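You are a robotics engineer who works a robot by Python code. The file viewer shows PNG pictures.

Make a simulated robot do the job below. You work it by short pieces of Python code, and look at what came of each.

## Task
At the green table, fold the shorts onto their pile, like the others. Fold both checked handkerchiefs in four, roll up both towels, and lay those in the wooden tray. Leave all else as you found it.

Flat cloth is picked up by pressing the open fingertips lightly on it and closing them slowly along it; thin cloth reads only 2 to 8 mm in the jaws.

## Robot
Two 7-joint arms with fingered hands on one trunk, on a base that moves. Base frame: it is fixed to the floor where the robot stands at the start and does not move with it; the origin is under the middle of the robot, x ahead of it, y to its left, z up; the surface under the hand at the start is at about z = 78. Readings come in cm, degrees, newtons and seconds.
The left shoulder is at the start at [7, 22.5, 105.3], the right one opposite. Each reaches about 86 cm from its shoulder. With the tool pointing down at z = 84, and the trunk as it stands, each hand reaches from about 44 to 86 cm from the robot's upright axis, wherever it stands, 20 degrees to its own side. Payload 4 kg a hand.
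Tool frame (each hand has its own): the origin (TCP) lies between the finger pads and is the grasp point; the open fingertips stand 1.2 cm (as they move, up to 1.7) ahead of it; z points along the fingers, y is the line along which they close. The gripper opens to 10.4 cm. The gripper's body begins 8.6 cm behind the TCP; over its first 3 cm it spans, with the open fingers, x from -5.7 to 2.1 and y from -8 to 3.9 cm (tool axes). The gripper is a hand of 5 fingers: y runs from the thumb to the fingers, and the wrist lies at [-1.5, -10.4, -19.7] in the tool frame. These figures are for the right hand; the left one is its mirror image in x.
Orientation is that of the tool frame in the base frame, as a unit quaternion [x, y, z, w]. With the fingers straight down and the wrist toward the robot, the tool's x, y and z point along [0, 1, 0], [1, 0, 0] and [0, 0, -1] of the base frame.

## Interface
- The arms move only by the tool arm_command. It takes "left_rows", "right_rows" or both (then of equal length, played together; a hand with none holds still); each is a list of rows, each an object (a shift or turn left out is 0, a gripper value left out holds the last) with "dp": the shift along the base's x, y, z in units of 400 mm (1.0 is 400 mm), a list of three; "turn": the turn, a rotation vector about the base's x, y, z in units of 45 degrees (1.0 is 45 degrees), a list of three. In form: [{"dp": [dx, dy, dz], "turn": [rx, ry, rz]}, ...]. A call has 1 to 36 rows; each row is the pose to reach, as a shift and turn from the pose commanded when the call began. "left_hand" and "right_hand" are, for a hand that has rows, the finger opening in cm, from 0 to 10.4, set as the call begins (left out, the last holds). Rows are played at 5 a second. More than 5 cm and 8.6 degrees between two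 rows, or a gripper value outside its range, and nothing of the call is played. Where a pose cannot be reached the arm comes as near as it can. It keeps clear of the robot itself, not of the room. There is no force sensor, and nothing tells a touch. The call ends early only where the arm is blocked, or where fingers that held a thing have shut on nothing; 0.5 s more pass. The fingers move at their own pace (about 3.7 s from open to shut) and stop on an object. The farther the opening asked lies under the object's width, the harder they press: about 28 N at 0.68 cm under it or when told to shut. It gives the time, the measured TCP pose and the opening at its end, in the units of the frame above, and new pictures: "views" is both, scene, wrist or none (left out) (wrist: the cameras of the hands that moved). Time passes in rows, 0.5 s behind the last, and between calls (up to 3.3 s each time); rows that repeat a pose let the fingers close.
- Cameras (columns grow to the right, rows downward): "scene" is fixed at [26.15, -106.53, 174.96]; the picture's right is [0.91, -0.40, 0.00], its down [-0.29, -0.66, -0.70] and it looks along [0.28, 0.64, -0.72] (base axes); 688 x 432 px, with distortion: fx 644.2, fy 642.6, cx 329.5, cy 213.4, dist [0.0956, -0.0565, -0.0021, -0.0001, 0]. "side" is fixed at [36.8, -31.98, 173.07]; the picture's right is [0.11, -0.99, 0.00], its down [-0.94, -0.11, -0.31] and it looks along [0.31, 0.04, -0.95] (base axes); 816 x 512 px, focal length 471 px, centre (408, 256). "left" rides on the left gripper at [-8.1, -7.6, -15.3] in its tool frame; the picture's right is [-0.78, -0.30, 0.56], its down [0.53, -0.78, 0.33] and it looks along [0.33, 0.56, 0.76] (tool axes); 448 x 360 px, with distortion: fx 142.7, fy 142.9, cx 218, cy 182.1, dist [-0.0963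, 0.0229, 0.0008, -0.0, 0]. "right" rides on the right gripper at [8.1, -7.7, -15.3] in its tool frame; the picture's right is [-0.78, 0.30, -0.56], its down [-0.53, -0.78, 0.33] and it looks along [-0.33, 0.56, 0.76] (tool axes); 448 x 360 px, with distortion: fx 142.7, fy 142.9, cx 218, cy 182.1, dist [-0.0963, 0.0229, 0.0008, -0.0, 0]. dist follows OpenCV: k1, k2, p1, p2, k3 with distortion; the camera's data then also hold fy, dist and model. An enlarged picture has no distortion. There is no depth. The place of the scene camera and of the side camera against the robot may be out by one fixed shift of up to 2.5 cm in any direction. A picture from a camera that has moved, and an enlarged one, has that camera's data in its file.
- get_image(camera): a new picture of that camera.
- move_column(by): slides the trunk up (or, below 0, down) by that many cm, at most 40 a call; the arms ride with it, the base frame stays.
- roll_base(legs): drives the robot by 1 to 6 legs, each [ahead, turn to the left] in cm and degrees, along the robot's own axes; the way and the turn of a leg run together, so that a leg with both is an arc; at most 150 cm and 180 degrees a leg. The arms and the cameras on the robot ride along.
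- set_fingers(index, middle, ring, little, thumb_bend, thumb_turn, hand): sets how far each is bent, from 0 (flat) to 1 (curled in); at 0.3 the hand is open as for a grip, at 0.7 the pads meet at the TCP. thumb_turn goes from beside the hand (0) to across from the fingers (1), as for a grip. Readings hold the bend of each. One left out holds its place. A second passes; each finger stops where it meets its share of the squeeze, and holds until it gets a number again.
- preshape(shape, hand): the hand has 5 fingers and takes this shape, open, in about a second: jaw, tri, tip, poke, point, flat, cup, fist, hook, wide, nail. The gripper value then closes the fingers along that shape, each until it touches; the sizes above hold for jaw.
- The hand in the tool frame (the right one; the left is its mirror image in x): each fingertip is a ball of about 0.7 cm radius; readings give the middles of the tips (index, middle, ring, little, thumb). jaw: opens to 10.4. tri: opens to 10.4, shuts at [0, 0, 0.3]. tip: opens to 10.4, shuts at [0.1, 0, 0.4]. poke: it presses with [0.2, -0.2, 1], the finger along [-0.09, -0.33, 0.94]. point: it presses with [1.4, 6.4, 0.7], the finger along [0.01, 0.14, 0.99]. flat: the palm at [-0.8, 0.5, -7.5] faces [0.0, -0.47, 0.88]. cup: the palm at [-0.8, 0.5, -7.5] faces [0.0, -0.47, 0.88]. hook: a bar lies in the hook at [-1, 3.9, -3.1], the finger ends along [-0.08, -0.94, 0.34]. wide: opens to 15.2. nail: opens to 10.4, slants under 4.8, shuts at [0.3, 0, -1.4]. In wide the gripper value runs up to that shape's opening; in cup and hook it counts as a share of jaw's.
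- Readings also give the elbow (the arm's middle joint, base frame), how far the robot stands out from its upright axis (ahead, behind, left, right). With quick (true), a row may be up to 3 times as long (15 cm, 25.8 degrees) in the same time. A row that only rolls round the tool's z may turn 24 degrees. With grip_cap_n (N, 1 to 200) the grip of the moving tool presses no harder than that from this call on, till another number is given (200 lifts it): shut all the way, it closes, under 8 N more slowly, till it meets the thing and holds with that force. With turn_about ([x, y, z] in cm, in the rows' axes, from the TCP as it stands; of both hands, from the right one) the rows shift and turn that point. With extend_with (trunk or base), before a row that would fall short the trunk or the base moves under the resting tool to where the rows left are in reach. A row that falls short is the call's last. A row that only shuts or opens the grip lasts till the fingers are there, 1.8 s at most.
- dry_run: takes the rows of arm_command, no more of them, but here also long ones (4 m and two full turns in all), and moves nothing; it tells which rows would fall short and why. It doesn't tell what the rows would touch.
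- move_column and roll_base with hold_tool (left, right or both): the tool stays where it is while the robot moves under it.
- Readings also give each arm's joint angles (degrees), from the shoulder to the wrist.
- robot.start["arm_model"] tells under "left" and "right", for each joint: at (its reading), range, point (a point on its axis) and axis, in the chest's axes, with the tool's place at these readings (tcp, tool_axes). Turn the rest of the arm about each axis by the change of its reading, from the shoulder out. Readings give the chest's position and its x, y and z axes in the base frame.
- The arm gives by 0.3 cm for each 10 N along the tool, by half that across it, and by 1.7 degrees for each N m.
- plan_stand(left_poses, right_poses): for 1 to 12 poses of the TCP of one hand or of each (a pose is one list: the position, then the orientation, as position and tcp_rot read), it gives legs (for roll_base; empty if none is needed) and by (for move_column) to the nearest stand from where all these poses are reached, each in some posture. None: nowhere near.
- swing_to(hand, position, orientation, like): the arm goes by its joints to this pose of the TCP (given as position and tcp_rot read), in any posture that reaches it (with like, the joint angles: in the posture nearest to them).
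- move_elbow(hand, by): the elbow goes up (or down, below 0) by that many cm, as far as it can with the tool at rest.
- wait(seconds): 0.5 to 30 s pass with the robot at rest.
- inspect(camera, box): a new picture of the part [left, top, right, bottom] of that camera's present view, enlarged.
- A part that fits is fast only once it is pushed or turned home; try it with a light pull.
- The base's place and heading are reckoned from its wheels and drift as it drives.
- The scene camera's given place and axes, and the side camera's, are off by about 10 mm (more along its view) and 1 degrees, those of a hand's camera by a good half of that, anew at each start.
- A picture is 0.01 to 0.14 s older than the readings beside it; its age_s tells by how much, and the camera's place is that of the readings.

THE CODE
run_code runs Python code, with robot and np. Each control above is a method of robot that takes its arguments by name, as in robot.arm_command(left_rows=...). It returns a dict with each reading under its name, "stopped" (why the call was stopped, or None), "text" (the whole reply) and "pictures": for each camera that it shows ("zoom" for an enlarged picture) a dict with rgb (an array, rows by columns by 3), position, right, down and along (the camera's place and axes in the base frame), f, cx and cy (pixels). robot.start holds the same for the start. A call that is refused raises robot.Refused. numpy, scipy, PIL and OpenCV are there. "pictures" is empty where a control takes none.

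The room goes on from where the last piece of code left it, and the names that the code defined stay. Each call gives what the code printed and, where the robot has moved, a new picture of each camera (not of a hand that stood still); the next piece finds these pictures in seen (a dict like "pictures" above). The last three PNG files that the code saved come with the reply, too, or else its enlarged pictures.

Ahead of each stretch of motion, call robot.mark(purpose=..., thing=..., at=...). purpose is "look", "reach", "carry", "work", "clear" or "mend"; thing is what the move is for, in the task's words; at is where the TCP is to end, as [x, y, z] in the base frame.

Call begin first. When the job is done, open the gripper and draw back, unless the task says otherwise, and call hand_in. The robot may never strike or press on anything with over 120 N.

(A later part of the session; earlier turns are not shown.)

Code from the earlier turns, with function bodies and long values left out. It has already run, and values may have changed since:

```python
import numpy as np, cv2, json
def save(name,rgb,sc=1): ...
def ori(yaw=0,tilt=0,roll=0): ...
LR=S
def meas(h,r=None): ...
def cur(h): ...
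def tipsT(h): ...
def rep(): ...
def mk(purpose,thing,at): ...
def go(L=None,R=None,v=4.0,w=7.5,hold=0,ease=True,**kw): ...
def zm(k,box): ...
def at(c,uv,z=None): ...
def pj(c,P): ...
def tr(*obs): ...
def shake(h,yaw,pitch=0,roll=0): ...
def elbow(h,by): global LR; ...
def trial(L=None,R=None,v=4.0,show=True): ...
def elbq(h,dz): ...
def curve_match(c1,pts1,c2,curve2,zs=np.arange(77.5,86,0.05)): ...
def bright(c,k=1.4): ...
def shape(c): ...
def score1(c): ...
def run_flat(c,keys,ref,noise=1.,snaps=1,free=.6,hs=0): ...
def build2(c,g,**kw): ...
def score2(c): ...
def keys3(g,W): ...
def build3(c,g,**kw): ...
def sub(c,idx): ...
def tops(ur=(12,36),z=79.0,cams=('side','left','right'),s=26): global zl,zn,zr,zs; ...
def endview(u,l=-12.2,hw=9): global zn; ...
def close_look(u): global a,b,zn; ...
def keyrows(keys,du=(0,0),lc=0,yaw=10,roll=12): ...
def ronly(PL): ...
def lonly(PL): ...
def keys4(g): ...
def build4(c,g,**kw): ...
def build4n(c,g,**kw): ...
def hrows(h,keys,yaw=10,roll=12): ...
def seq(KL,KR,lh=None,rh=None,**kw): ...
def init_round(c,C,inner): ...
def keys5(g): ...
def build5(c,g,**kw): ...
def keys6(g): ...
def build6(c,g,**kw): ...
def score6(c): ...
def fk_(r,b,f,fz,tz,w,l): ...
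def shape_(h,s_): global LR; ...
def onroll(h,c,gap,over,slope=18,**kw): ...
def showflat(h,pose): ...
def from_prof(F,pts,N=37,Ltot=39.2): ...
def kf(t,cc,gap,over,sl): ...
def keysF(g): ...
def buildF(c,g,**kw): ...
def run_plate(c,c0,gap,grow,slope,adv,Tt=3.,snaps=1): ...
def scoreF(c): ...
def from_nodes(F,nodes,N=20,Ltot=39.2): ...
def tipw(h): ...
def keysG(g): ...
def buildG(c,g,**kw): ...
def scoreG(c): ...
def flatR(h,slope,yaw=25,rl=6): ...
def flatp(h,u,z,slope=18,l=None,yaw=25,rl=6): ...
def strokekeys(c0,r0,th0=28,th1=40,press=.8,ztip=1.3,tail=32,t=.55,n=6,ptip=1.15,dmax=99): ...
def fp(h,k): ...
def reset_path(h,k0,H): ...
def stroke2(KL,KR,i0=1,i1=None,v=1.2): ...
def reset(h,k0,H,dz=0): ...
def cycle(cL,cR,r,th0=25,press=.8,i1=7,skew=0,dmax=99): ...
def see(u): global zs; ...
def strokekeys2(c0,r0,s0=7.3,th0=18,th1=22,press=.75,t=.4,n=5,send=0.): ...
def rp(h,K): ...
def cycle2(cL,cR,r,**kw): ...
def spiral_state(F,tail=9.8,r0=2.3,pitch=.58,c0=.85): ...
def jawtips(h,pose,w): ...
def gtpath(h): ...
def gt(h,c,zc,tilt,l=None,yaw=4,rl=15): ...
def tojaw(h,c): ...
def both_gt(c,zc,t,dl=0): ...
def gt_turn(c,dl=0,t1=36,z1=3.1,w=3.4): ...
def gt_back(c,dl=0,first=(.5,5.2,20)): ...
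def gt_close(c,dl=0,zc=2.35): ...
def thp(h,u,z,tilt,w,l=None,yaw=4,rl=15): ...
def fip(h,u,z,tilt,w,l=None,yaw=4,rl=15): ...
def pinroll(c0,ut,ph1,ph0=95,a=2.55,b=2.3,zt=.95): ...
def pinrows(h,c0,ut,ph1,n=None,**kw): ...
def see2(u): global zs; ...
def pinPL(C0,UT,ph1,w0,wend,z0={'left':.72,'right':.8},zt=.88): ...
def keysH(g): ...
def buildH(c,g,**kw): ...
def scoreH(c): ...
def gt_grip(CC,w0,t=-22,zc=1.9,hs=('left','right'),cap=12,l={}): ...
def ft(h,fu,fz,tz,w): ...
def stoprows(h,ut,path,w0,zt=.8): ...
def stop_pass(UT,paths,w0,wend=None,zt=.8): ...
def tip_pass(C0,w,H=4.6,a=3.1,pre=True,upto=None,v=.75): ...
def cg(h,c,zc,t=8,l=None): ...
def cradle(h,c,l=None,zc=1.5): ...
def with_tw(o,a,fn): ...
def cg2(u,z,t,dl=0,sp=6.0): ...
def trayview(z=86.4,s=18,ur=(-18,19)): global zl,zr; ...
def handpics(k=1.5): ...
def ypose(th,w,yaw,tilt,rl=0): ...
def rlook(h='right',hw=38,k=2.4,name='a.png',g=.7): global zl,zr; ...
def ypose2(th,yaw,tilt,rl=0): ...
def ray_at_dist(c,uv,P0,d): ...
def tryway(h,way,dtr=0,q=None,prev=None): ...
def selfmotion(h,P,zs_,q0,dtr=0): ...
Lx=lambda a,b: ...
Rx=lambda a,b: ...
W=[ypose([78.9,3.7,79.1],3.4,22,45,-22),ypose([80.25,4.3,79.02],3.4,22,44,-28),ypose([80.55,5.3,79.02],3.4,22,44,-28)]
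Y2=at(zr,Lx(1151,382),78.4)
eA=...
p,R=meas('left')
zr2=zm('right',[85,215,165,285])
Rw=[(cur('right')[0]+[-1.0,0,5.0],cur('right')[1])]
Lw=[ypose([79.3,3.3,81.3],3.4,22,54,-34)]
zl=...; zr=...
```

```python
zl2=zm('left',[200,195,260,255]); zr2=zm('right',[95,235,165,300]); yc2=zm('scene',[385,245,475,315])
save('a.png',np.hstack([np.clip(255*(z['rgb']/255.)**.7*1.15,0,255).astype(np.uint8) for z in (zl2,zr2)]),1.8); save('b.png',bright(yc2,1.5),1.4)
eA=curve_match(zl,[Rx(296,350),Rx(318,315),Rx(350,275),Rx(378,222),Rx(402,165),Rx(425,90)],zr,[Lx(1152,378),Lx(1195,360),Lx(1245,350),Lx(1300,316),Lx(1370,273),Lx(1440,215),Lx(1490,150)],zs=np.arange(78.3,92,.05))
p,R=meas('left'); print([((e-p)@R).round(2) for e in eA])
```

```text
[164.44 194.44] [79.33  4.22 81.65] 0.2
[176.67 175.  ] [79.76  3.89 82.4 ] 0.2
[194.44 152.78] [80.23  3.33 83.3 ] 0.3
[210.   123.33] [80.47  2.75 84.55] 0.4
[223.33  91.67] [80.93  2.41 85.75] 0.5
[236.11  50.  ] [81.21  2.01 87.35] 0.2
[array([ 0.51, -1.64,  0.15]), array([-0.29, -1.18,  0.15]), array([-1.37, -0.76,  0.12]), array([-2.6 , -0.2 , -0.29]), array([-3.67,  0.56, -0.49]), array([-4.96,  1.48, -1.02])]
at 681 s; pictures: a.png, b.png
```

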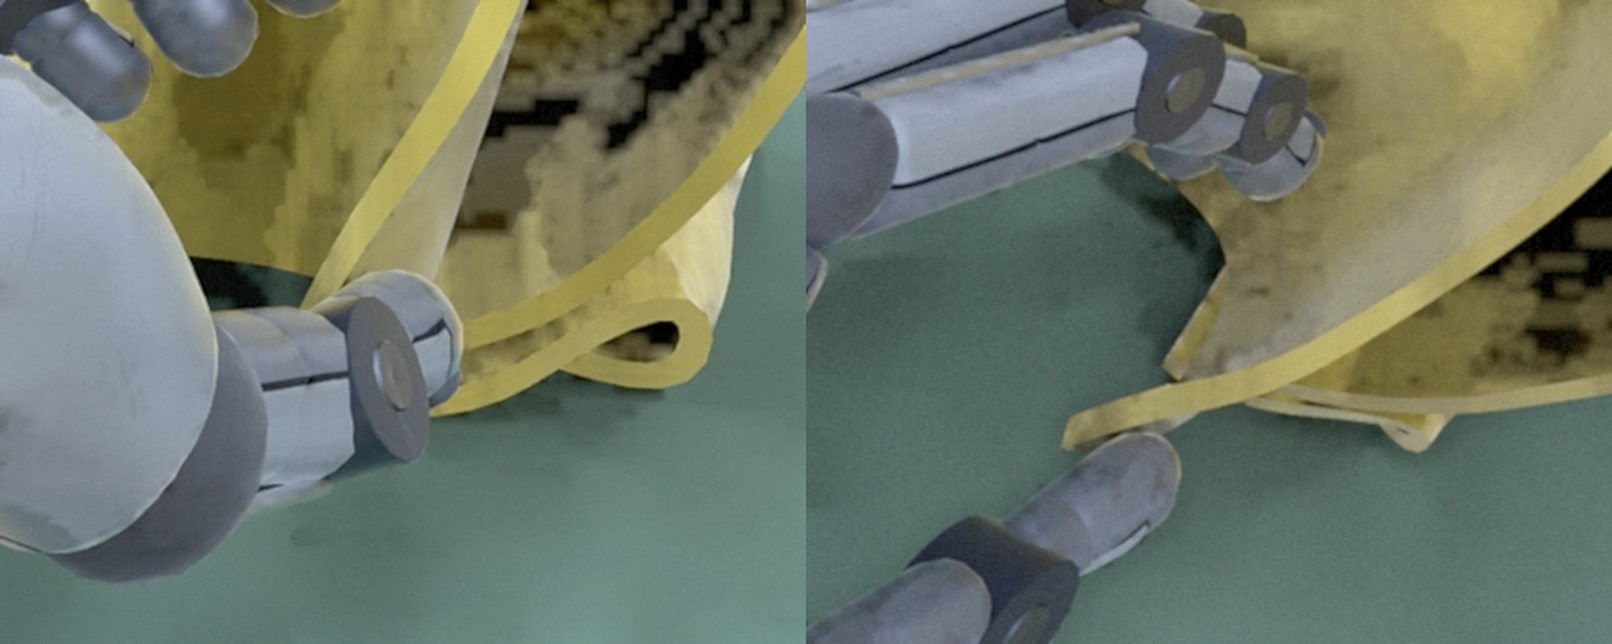

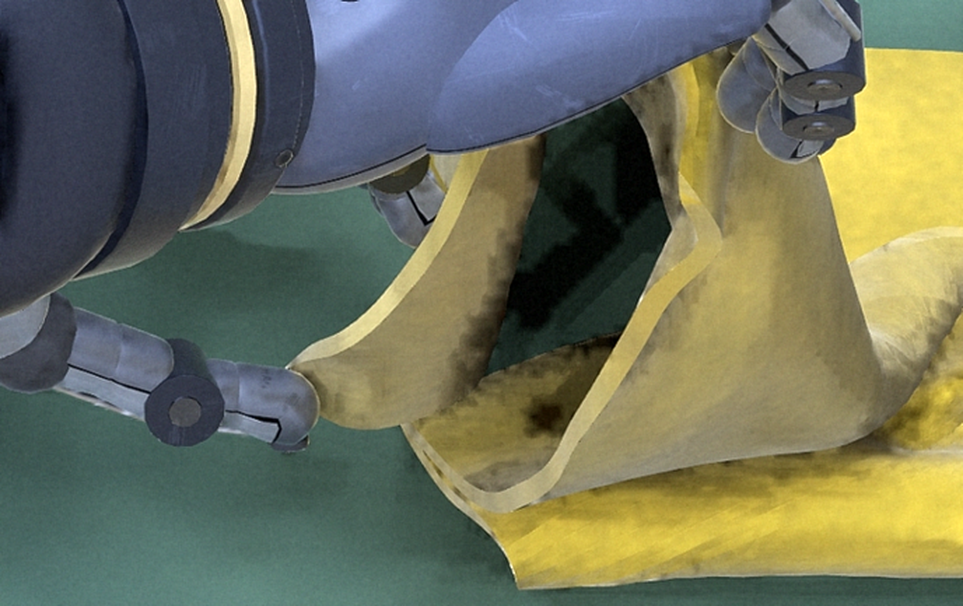

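```python
p,R=cur('left')
W=[(p+R@np.array([-1.2,-.6,.5]),R),(p+R@np.array([-1.6,-.5,2.2]),R)]
trial(W,None,v=.7)
go(W,None,v=.7,margin=2); print(tipsT('left').round(2),LR['left_gripper_width'])
zl2=zm('left',[195,180,265,255]); zr2=zm('right',[95,215,185,300]); yc2=zm('scene',[385,245,475,315])
save('a.png',np.hstack([np.clip(255*(z['rgb']/255.)**.7*1.15,0,255).astype(np.uint8) for z in (zl2,zr2)]),1.8); save('b.png',bright(yc2,1.5),1.4)
```

```text
6 rows: every row is in reach
    left [ 34. -11. -93.  57. -59. -75. 144.] [42. 20. 96.] (np.float64(1.2), 'wrist/green', 5)
[[83.56  4.51 84.48]
 [83.15  5.79 83.45]
 [82.28  6.95 82.78]
 [80.8   8.39 82.67]
 [81.45  1.74 80.69]] 3.31
at 683 s; pictures: scene, left, side, a.png, b.png
```

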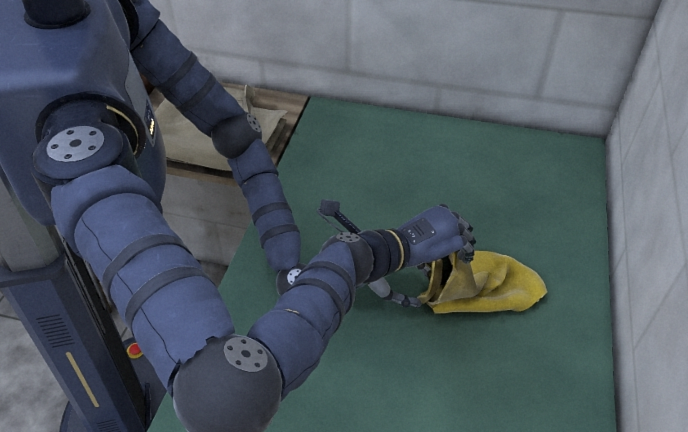

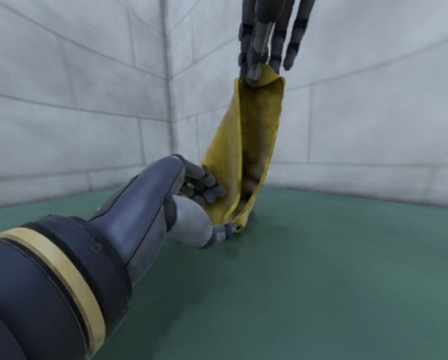

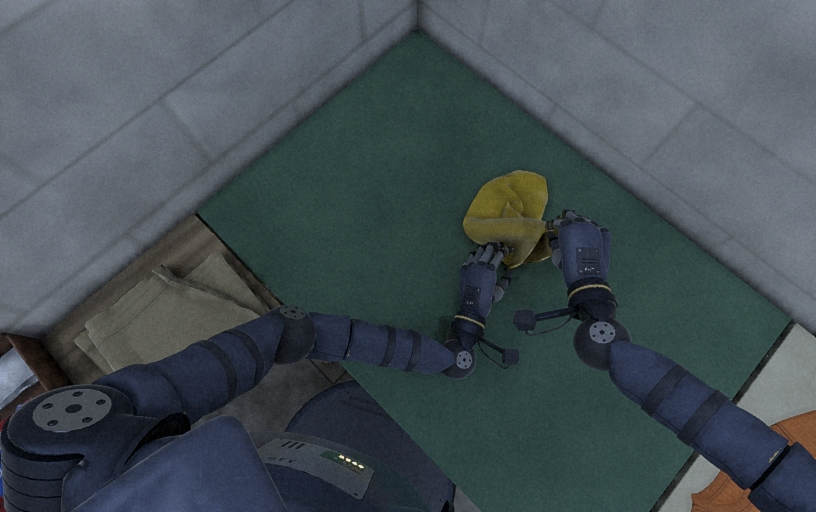

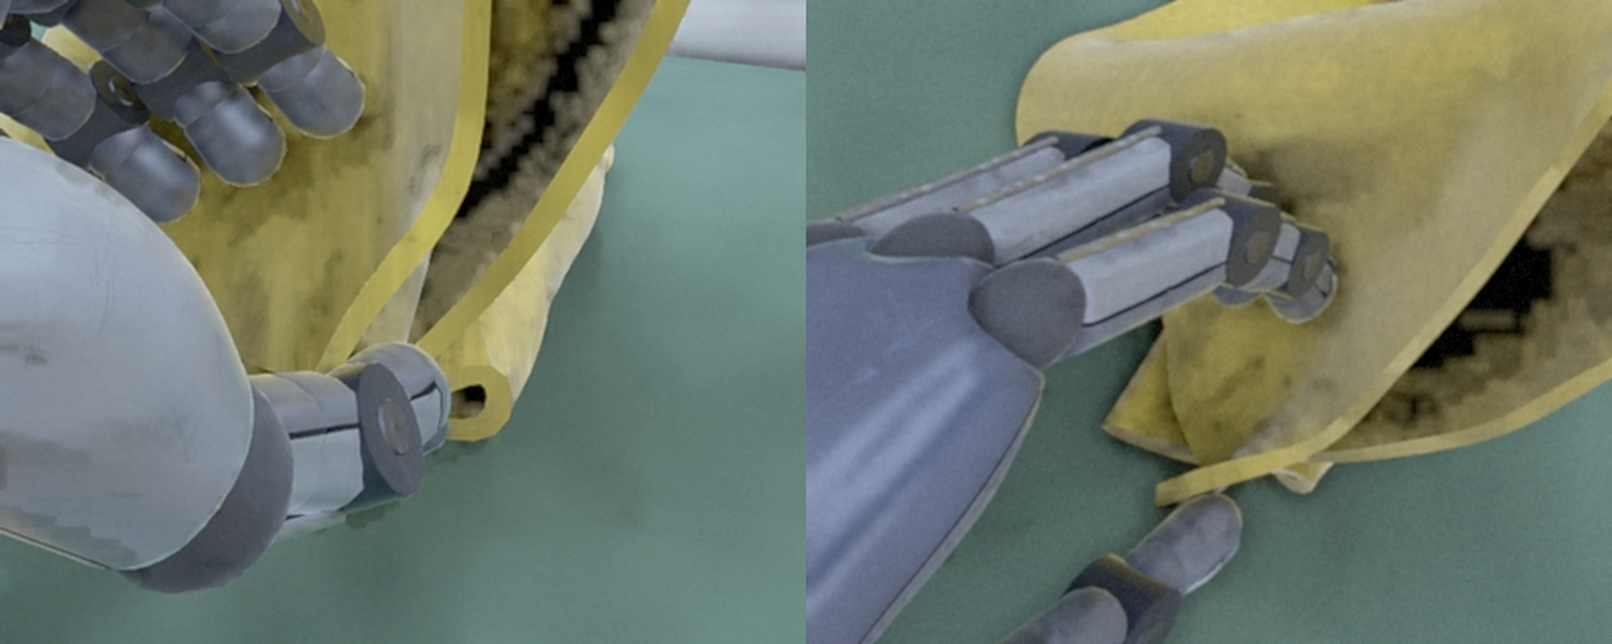

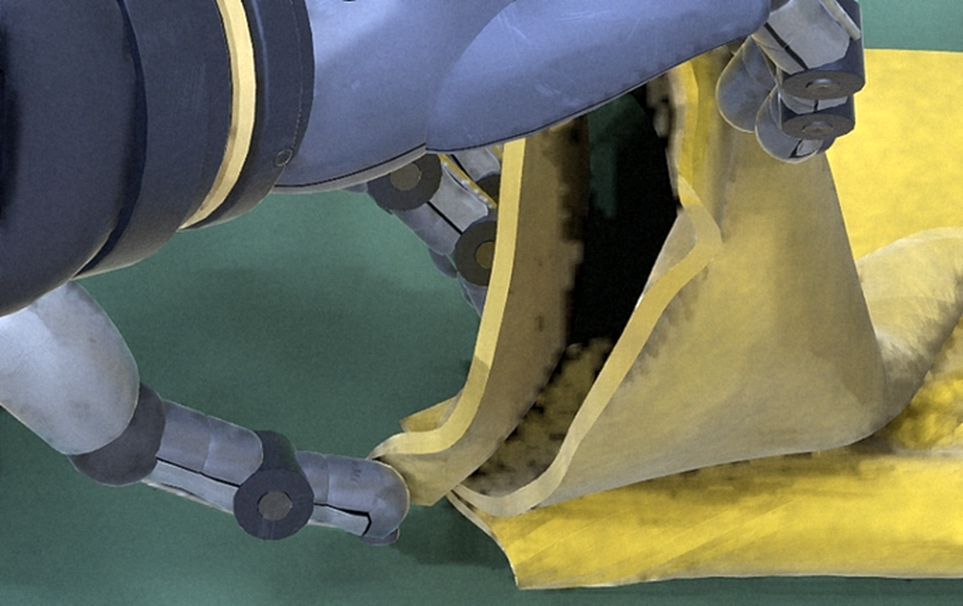

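```python
p,R=cur('left'); print(R[:,2].round(2),R[:,1].round(2))
Rl=shake('left',14,24,38)
Lw=[(p+R@np.array([0,-.3,-4.5]),R),(np.array([69,11.5,88.5]),Rl)]
Rw=[(cur('right')[0]+[-.5,1,2],ori(36,35,3)),(np.array([80.5,12,104.]),ori(6,32,5))]
trial(Lw,Rw,v=[2,2.5])
q=tryway('left',Lw+[(np.array([77.5,13.5,87]),Rl)])
```

```text
[ 0.87 -0.   -0.49] [0.38 0.64 0.67]
9 rows: every row is in reach
    left [  28.    5.  -93.   91.  -62. -105.  140.] [35. 26. 94.] (np.float64(1.6), 'wrist/green', 0)
    right [  91.   27. -106.  121.   20. -107.  118.] [ 76. -19. 123.] (np.float64(26.1), 'wrist/green', 0)
0 left [78.  3. 85.] [ 35.  -5. -97.  72. -56. -83. 139.] [41. 23. 96.] (np.float64(2.2), 'wrist/green') err 0.0
0 left [69. 12. 88.] [  28.    5.  -93.   91.  -62. -105.  140.] [35. 26. 94.] (np.float64(2.7), 'elbow/pile') err 0.0
0 left [78. 14. 87.] [ 33.  -1. -88.  75. -56. -95. 146.] [39. 25. 95.] (np.float64(3.1), 'elbow/pile') err 0.0
at 683 s; pictures: scene, side
```

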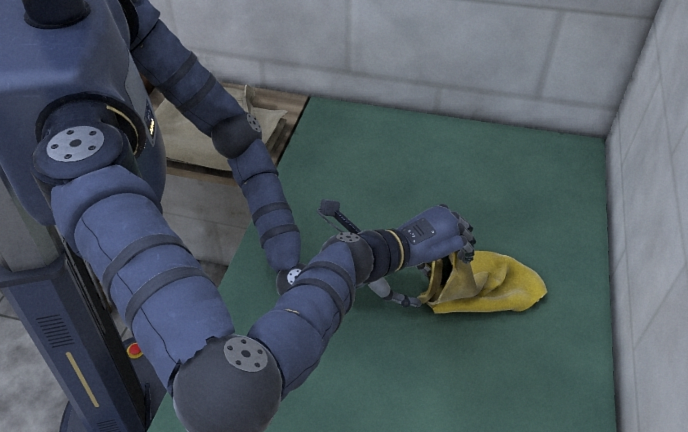

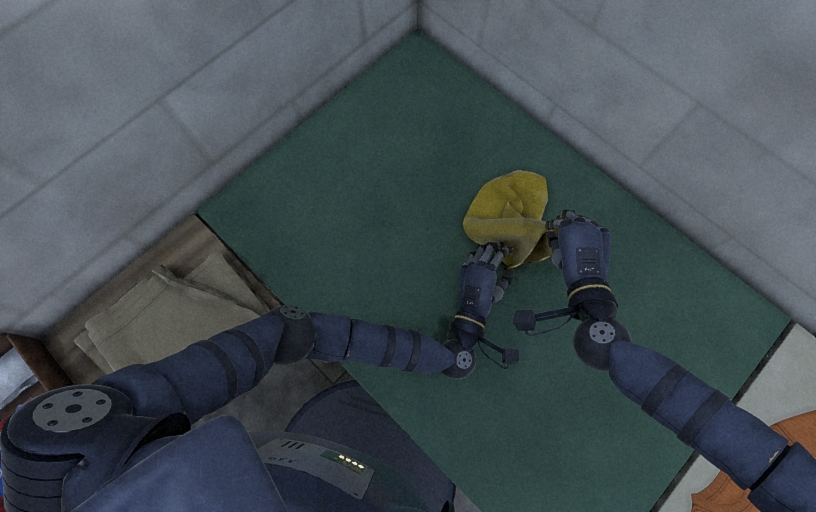

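```python
mk('mend','yellow towel',[71,11.5,89.5])
Lw=[(p+R@np.array([0,-.3,-4.5]),R),(np.array([71,11.0,89.5]),Rl)]
Rw=[(cur('right')[0]+[-.3,.5,2],ori(38,35,3)),(np.array([81,12.5,104.5]),ori(6,32,5))]
go(Lw,Rw,v=[2,2.5],lh=4.5,margin=2); rep()
zr=zm('right',[60,170,260,360]); zl=zm('left',[170,110,330,270])
save('a.png',np.hstack([bright(zl,1.6),bright(zr,1.6)]),1.8)
```

```text
elbow left off forecast by [-2.4 -1.4 -1.4]
left [71.02 10.99 89.49] ytr [ 41.3  54.3 -46. ] err [ 0.02 -0.01 -0.01] w 4.36 q [ 24.   2. -85.  89. -67. -99. 136.] elb [34. 24. 93.]
right [ 80.96  12.43 104.46] ytr [ 6.  31.8  5. ] err [-0.04 -0.07 -0.04] w 0.0 q [  92.   27. -106.  120.   21. -106.  117.] elb [ 76. -19. 123.]
stand [ 26.51  -4.71  27.89 122.76] t 685.5 stopped: None
at 686 s; pictures: scene, right, left, side, a.png
```

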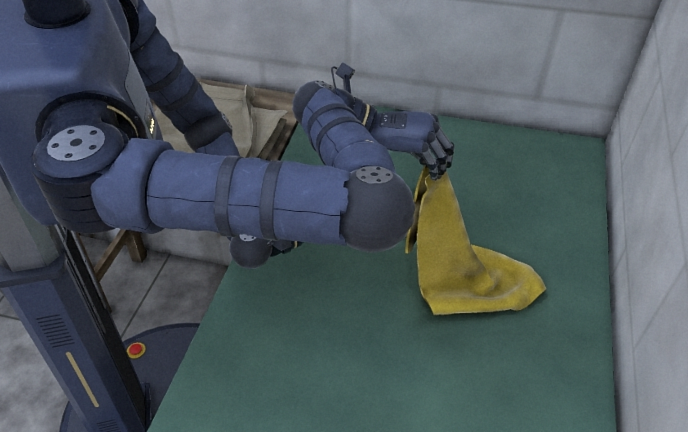

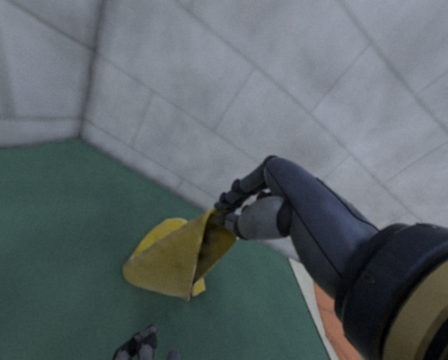

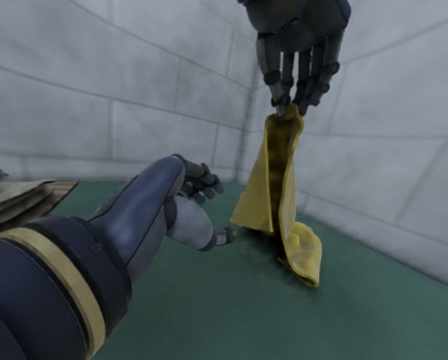

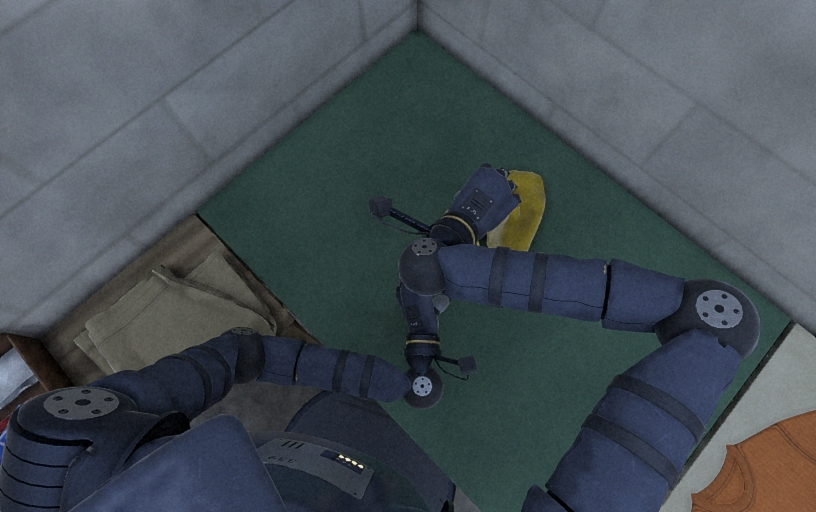

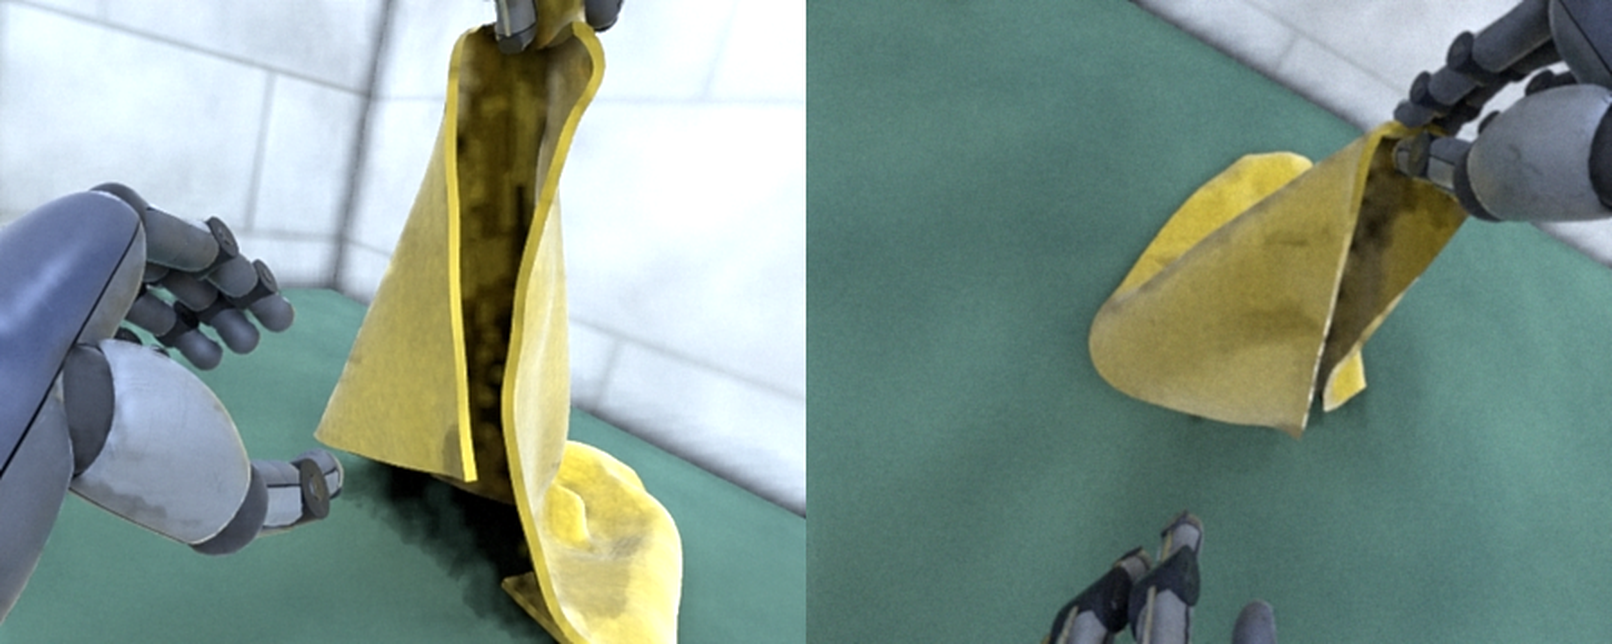

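```python
Y2=tr((zl,Rx(470,481)),(zr,Lx(1298,438))); print(np.linalg.norm(Y2-meas('right')[0]))
eB=curve_match(zl,[Rx(450,477),Rx(420,470),Rx(390,463),Rx(350,452),Rx(316,437)],zr,[Lx(1298,438),Lx(1280,427),Lx(1240,421),Lx(1190,412),Lx(1140,398),Lx(1105,378),Lx(1089,345)],zs=np.arange(79,92,.05))
eA=curve_match(zl,[Rx(467,440),Rx(462,380),Rx(457,300),Rx(453,200)],zr,[Lx(1302,430),Lx(1313,370),Lx(1335,290),Lx(1355,210),Lx(1370,140)],zs=np.arange(79,104,.05))
eBB=curve_match(zl,[Rx(530,540),Rx(515,480),Rx(509,410),Rx(515,330)],zr,[Lx(1327,408),Lx(1335,375),Lx(1362,345),Lx(1395,300),Lx(1440,245)],zs=np.arange(79,104,.05))
```

```text
[77.84  7.75 86.48] [0.2 0.2]
18.841250883020795
[250. 265.] [77.81  8.37 86.3 ] 0.1
[233.33 261.11] [78.07  9.92 85.55] 0.3
[216.67 257.22] [78.05 11.47 84.9 ] 0.3
[194.44 251.11] [78.18 14.05 83.85] 0.2
[175.56 242.78] [78.77 17.28 82.7 ] 0.2
[259.44 244.44] [78.21  8.36 87.85] 0.1
[256.67 211.11] [78.2   9.25 89.95] 0.5
[253.89 166.67] [78.15 10.37 92.85] 0.5
[251.67 111.11] [78.21 11.77 96.55] 1.8
[294.44 300.  ] [80.16  5.92 84.65] 1.4
[286.11 266.67] [79.38  6.76 86.9 ] 0.3
[282.78 227.78] [79.24  7.69 89.35] 0.4
[286.11 183.33] [79.11  8.29 92.35] 1.0
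at 686 s; pictures: none, as the robot has not moved
```

```python
Rl=shake('left',16,26,42)
Lw=[(np.array([67.5,11.5,90.5]),Rl),(np.array([65.5,17,88]),Rl)]
Rw=[(np.array([79,16,103.5]),ori(10,31,5)),(np.array([77,21,101.]),ori(14,30,5))]
trial(Lw,Rw,v=[2,2])
for dz in (0,4,7):
    q=elbq('left',dz) if dz else None
    tryway('left',Lw+[(np.array([74.5,21,85]),Rl)],q=q)
```

```text
7 rows: every row is in reach
    left [  22.   16.  -87.  101.  -68. -100.  135.] [30. 30. 93.] (np.float64(1.4), 'elbow/pile', 3)
    right [  88.   14. -106.  110.   19. -101.  117.] [ 75. -12. 121.] (np.float64(29.5), 'wrist/green', 6)
0 left [68. 12. 90.] [  22.    6.  -87.   98.  -69. -102.  129.] [33. 26. 92.] (np.float64(1.5), 'elbow/pile') err 0.0
0 left [66. 17. 88.] [  22.   16.  -87.  101.  -68. -100.  135.] [30. 30. 93.] (np.float64(1.5), 'elbow/pile') err 0.0
0 left [74. 21. 85.] [ 28.  11. -81.  83. -61. -89. 143.] [34. 30. 94.] (np.float64(2.2), 'elbow/pile') err 0.0
0 left [68. 12. 90.] [  38.    5. -103.   98.  -52. -115.  138.] [39. 28. 96.] (np.float64(5.5), 'elbow/pile') err 0.6
0 left [66. 17. 88.] [  37.   14. -103.  101.  -53. -113.  143.] [36. 33. 96.] (np.float64(4.6), 'fore/pile') err 0.0
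0 left [74. 21. 85.] [ 41.  11. -98.  83. -46. -99. 151.] [39. 32. 98.] (np.float64(3.2), 'wrist/green') err 0.0
0 left [68. 12. 90.] [  43.    3. -109.   98.  -45. -115.  142.] [42. 29. 98.] (np.float64(7.3), 'elbow/pile') err 2.5
0 left [66. 17. 88.] [  39.   14. -106.  101.  -51. -115.  144.] [37. 33. 97.] (np.float64(5.0), 'fore/pile') err 0.1
0 left [74. 21. 85.] [  42.   10. -100.   83.  -44. -100.  152.] [40. 32. 98.] (np.float64(3.2), 'wrist/green') err 0.0
at 689 s; pictures: scene, side
```

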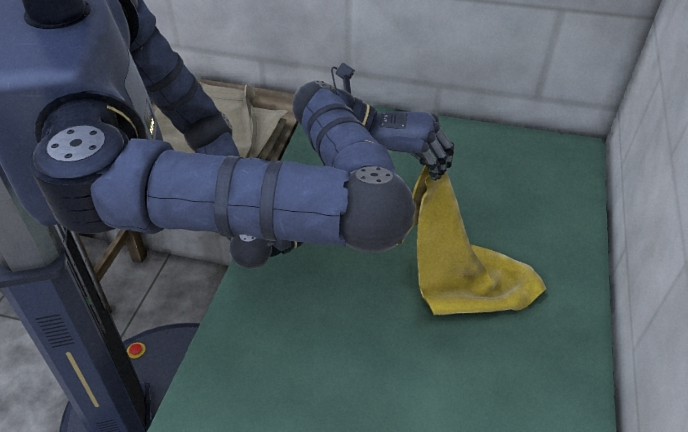

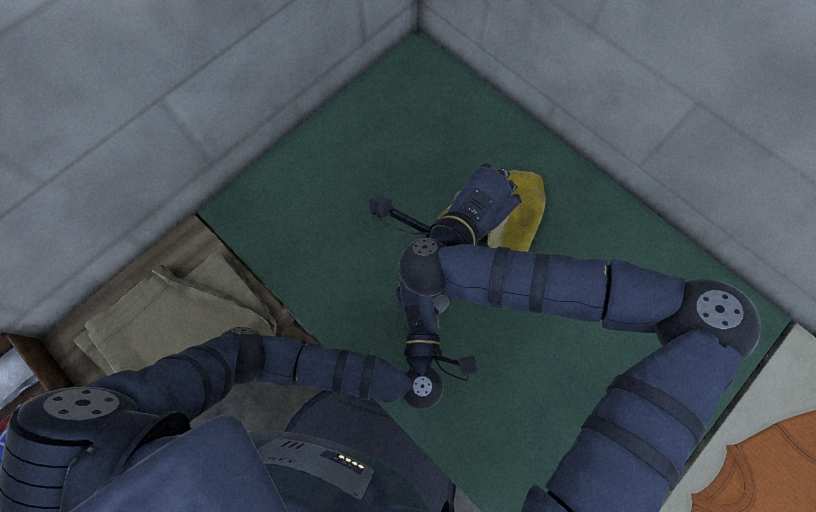

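```python
elbow('left',3)
Rl=shake('left',14,28,42)
Lw=[(np.array([68,13,90.5]),Rl),(np.array([65.5,18,88]),Rl)]
if trial(Lw,Rw,v=[2,2]):
    go(Lw,Rw,v=[2,2],margin=2.5); rep()
    zr=zm('right',[60,170,260,360]); zl=zm('left',[170,110,330,270])
    save('a.png',np.hstack([bright(zl,1.6),bright(zr,1.6)]),1.8)
```

```text
7 rows: every row is in reach
    left [  36.   18. -101.  104.  -53. -109.  141.] [35. 34. 97.] (np.float64(4.7), 'fore/pile', 6)
    right [  88.   14. -106.  110.   19. -101.  117.] [ 75. -12. 121.] (np.float64(29.5), 'wrist/green', 6)
elbow left off forecast by [-6.1 -2.7 -3.6]
left [65.47 18.01 87.97] ytr [ 41.5  51.3 -41.2] err [-0.03  0.01 -0.03] w 4.36 q [ 21.  18. -85. 104. -66. -96. 133.] elb [29. 32. 93.]
right [ 77.    21.02 100.96] ytr [14.  30.   4.9] err [-0.    0.02 -0.04] w 0.0 q [  88.   14. -106.  110.   19. -101.  116.] elb [ 75. -12. 121.]
stand [ 26.48  -4.65  27.89 122.7 ] t 694.1 stopped: None
at 694 s; pictures: scene, right, left, side, a.png
```

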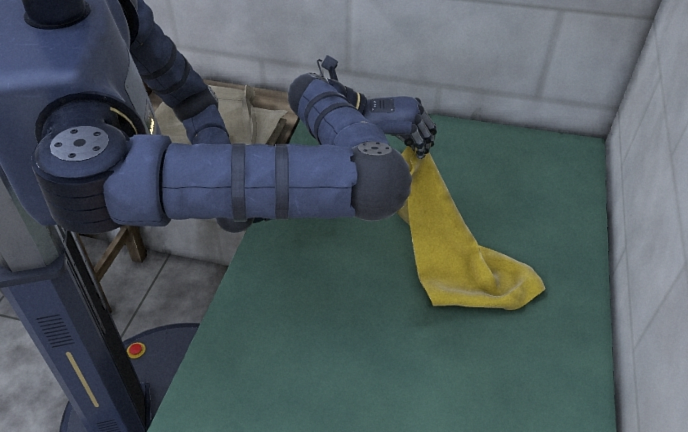

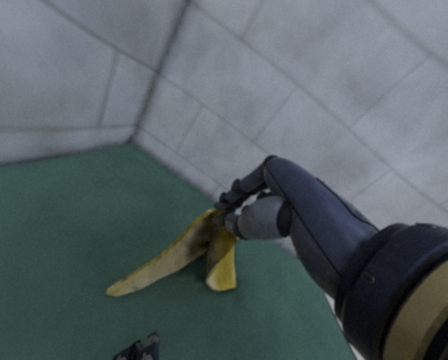

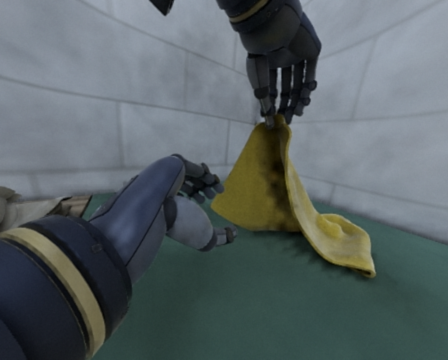

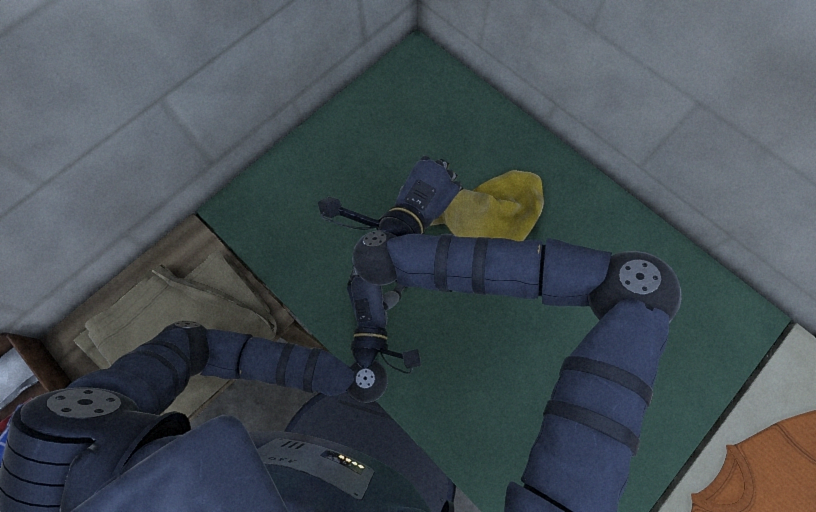

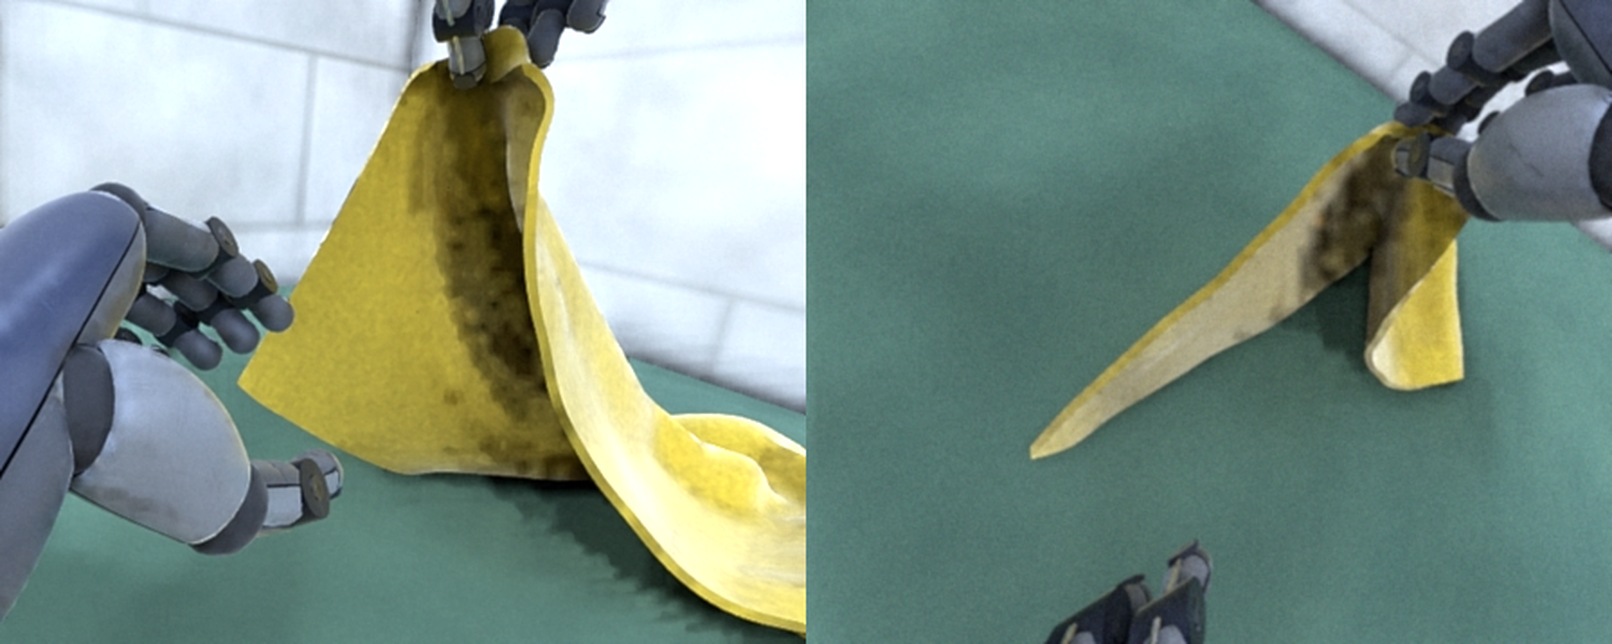

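```python
Y2=tr((zl,Rx(239,383)),(zr,Lx(1033,453))); print(np.linalg.norm(Y2-meas('right')[0]))
eB=curve_match(zl,[Rx(262,402),Rx(290,421),Rx(340,447),Rx(400,473)],zr,[Lx(1035,459),Lx(1075,449),Lx(1110,422),Lx(1170,385),Lx(1220,353),Lx(1270,330),Lx(1330,285)],zs=np.arange(77.5,92,.05))
eA=curve_match(zl,[Rx(256,350),Rx(290,295),Rx(330,225),Rx(370,150)],zr,[Lx(1031,447),Lx(1080,402),Lx(1140,345),Lx(1210,285),Lx(1290,210),Lx(1350,150)],zs=np.arange(79,104,.05))
dA=(eA[1]-Y2)/np.linalg.norm(eA[1]-Y2); dB=(eB[2]-Y2)/np.linalg.norm(eB[2]-Y2); print(dA,dB,np.degrees(np.arccos(dA@dB)))
n=np.cross(dA,dB); n/=np.linalg.norm(n); print(n)
```

```text
[68.88 26.24 83.97] [0.05 0.05]
19.542628218597685
[145.56 223.33] [69.62 25.   83.3 ] 0.6
[161.11 233.89] [71.15 24.49 82.1 ] 0.3
[188.89 248.33] [73.68 23.13 80.6 ] 0.5
[222.22 262.78] [76.81 21.41 79.05] 0.2
[142.22 194.44] [69.72 26.06 85.75] 0.4
[161.11 163.89] [71.04 25.31 88.8 ] 0.7
[183.33 125.  ] [72.33 24.3  92.5 ] 2.1
[205.56  83.33] [73.6  23.49 96.15] 3.0
[ 0.4  -0.17  0.9 ] [ 0.72 -0.47 -0.51] 94.84150246222453
[ 0.51  0.86 -0.06]
at 694 s; pictures: none, as the robot has not moved
```

```python
Pg=Y2+2.7*dA+1.8*dB
for zd,pt,rl in ((-22,33,18),(-25,28,15),(-22,25,20)):
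    Rl=shake('left',zd,pt,rl); g=Pg-.35*Rl[:,2]
    print(zd,pt,rl,'y.n',np.degrees(np.arccos(Rl[:,1]@n)).round(),'z.n',(Rl[:,2]@n).round(2))
    Lw=[(np.array([64,23.5,90.5]),shake('left',-8,31,28)),(g-6.5*Rl[:,2],Rl),(g,Rl)]
    for dz in (0,6):
        q=elbq('left',dz) if dz else None
        tryway('left',Lw,q=q)
```

```text
-22 33 18 y.n 19.0 z.n 0.16
0 left [64. 24. 90.] [ 26.  40. -81. 122. -50. -76. 142.] [23. 42. 99.] (np.float64(3.3), 'elbow/pile') err 0.0
0 left [66. 27. 89.] [ 32.  49. -79. 120. -37. -57. 149.] [ 22.  45. 103.] (np.float64(6.9), 'wrist/pile') err 0.0
0 left [71. 25. 86.] [ 33.  39. -80. 107. -38. -55. 149.] [ 27.  42. 100.] (np.float64(5.8), 'wrist/pile') err 0.0
0 left [64. 24. 90.] [  53.   38. -112.  122.  -40.  -93.  158.] [ 32.  45. 106.] (np.float64(7.5), 'fore/pile') err 0.0
0 left [66. 27. 89.] [  60.   47. -113.  120.  -35.  -69.  167.] [ 29.  48. 110.] (np.float64(5.7), 'elbow/wallL') err 0.0
0 left [71. 25. 86.] [  58.   37. -111.  107.  -33.  -67.  169.] [ 34.  45. 108.] (np.float64(5.8), 'wrist/pile') err 0.0
-25 28 15 y.n 17.0 z.n 0.12
0 left [64. 24. 90.] [ 26.  40. -81. 122. -50. -76. 142.] [23. 42. 99.] (np.float64(3.3), 'elbow/pile') err 0.0
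0 left [66. 27. 89.] [ 30.  51. -79. 117. -44. -51. 159.] [ 21.  45. 104.] (np.float64(5.1), 'wrist/pile') err 0.0
0 left [71. 25. 86.] [ 32.  40. -79. 105. -44. -50. 159.] [ 26.  43. 100.] (np.float64(4.2), 'wrist/pile') err 0.0
0 left [64. 24. 90.] [  53.   38. -112.  122.  -40.  -93.  158.] [ 32.  45. 106.] (np.float64(7.5), 'fore/pile') err 0.0
0 left [66. 27. 89.] [  57.   49. -112.  117.  -42.  -64.  172.] [ 28.  48. 110.] (np.float64(5.1), 'wrist/pile') err 0.2
0 left [71. 25. 86.] [  52.   39. -105.  105.  -41.  -61.  172.] [ 32.  45. 106.] (np.float64(4.2), 'wrist/pile') err 0.1
-22 25 20 y.n 22.0 z.n 0.16
0 left [64. 24. 90.] [ 26.  40. -81. 122. -50. -76. 142.] [23. 42. 99.] (np.float64(3.3), 'elbow/pile') err 0.0
0 left [66. 27. 88.] [ 28.  49. -80. 114. -54. -54. 164.] [ 21.  45. 103.] (np.float64(2.9), 'wrist/pile') err 0.0
0 left [71. 25. 86.] [ 31.  38. -80. 103. -53. -52. 163.] [ 26.  42. 100.] (np.float64(2.4), 'wrist/pile') err 0.0
0 left [64. 24. 90.] [  53.   38. -112.  122.  -40.  -93.  158.] [ 32.  45. 106.] (np.float64(7.5), 'fore/pile') err 0.0
0 left [66. 27. 88.] [  55.   47. -113.  114.  -49.  -69.  172.] [ 28.  48. 108.] (np.float64(2.9), 'wrist/pile') err 0.3
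0 left [71. 25. 86.] [  49.   38. -103.  103.  -48.  -64.  172.] [ 31.  45. 104.] (np.float64(2.4), 'wrist/pile') err 0.2
at 694 s; pictures: none, as the robot has not moved
```

```python
Rl=shake('left',-24,30,18); g=Pg-.35*Rl[:,2]
Lw=[(np.array([64,23.5,90.5]),shake('left',-8,31,28)),(g-6.5*Rl[:,2],Rl),(g-3.6*Rl[:,2],Rl)]
mk('reach','yellow towel',g)
if trial(Lw,None,v=[2.5,2,1.2]):
    go(Lw,None,v=[2.5,2,1.2],margin=1.3); rep()
    zr=zm('right',[40,200,200,350]); zl=zm('left',[170,150,290,270])
    save('a.png',np.hstack([bright(zl,1.6),bright(zr,1.6)]),1.8)
    for P in [Y2]+eA[:2]+eB[:3]: print((pj(zl,P)*1.8).round(),(pj(zr,P)*1.8+[806,0]).round())
```

```text
9 rows: every row is in reach
    left [ 32.  46. -80. 113. -43. -52. 155.] [ 23.  44. 102.] (np.float64(3.0), 'elbow/pile', 0)
left [68.09 26.35 87.44] ytr [ 33.1  28.  -55.2] err [-0.05  0.03 -0.02] w 4.36 q [ 32.  46. -79. 113. -42. -52. 154.] elb [ 23.  44. 102.]
right [ 77.    21.03 101.  ] ytr [14.  30.   4.9] err [ 0.    0.03 -0.  ] w 0.0 q [  88.   14. -106.  110.   19. -101.  116.] elb [ 75. -12. 121.]
stand [ 26.47  -4.63  27.89 122.69] t 696.8 stopped: None
[335. 383.] [1158.  447.]
[374. 328.] [1201.  397.]
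[456. 239.] [1282.  323.]
[376. 409.] [1209.  445.]
[402. 415.] [1249.  412.]
[454. 424.] [1315.  370.]
at 697 s; pictures: scene, left, side, a.png
```

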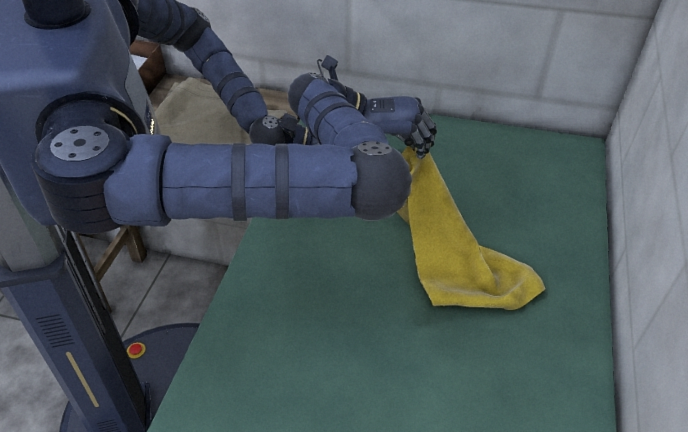

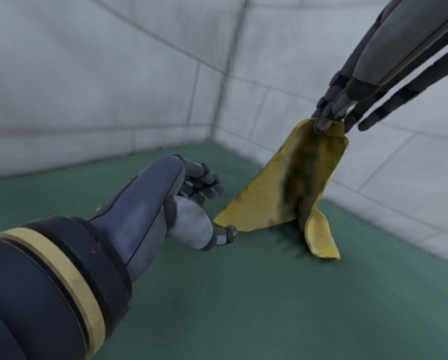

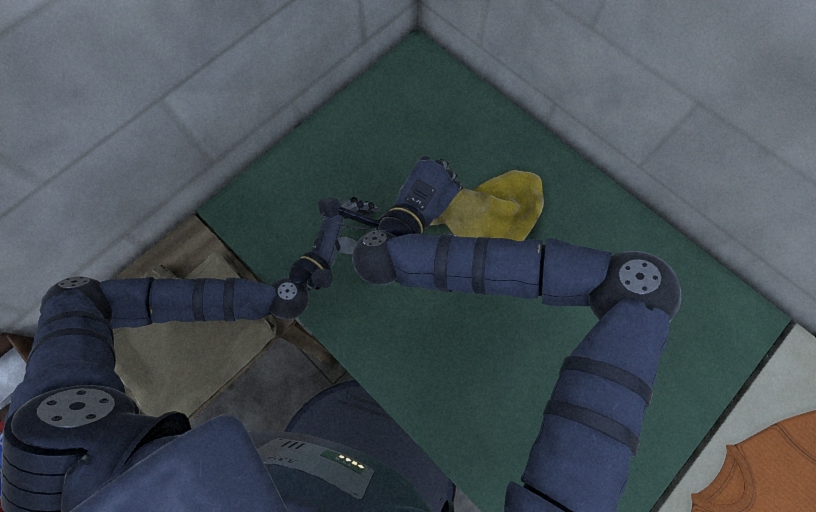

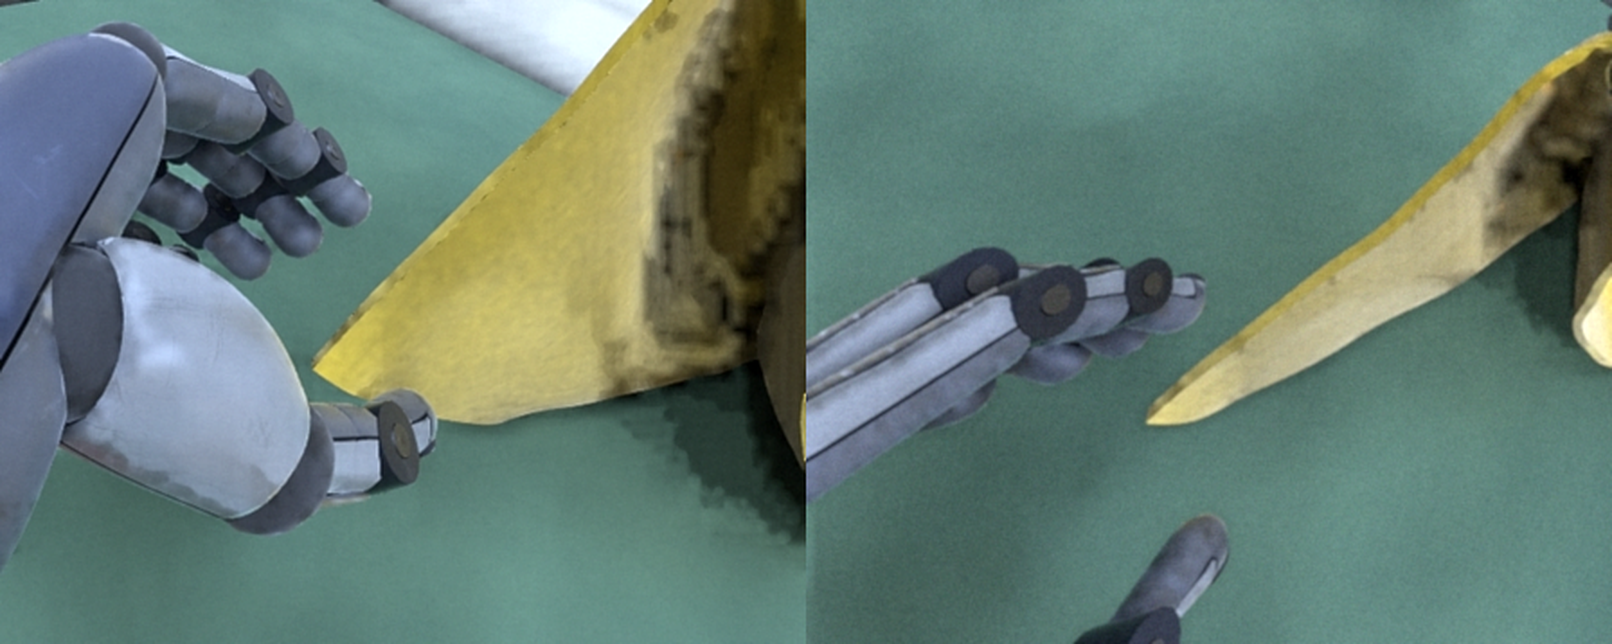

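```python
Y2=tr((zl,Rx(314,368)),(zr,Lx(1147,421)))
eB=curve_match(zl,[Rx(345,393),Rx(370,403),Rx(450,423)],zr,[Lx(1147,424),Lx(1195,422),Lx(1250,392),Lx(1310,363),Lx(1380,325)],zs=np.arange(77.5,92,.05))
eA=curve_match(zl,[Rx(350,327),Rx(400,272),Rx(460,210)],zr,[Lx(1147,417),Lx(1190,377),Lx(1250,330),Lx(1320,275),Lx(1380,232)],zs=np.arange(79,104,.05))
p,R=meas('left'); print([((e-p)@R).round(2) for e in [Y2]+eA+eB])
zr=zm('right',[40,200,200,350]); zl=zm('left',[170,150,290,270])
save('a.png',np.hstack([bright(zl,1.6),bright(zr,1.6)]),1.8)
```

```text
[69.37 27.1  83.44] [0.04 0.04]
[191.67 218.33] [69.96 26.13 82.7 ] 0.2
[205.56 223.89] [70.74 25.48 82.15] 0.2
[250. 235.] [74.2  23.31 80.  ] 0.3
[194.44 181.67] [70.05 26.8  84.95] 0.1
[222.22 151.11] [70.6  26.23 87.2 ] 0.2
[255.56 116.67] [71.29 25.59 89.5 ] 0.5
[array([3.25, 0.21, 2.76]), array([1.65, 0.73, 2.64]), array([-0.64,  1.18,  2.14]), array([-3.05,  1.64,  1.75]), array([ 3.21, -0.45,  3.94]), array([ 3.11, -0.72,  5.06]), array([ 2.76, -1.21,  9.64])]
at 697 s; pictures: a.png
```

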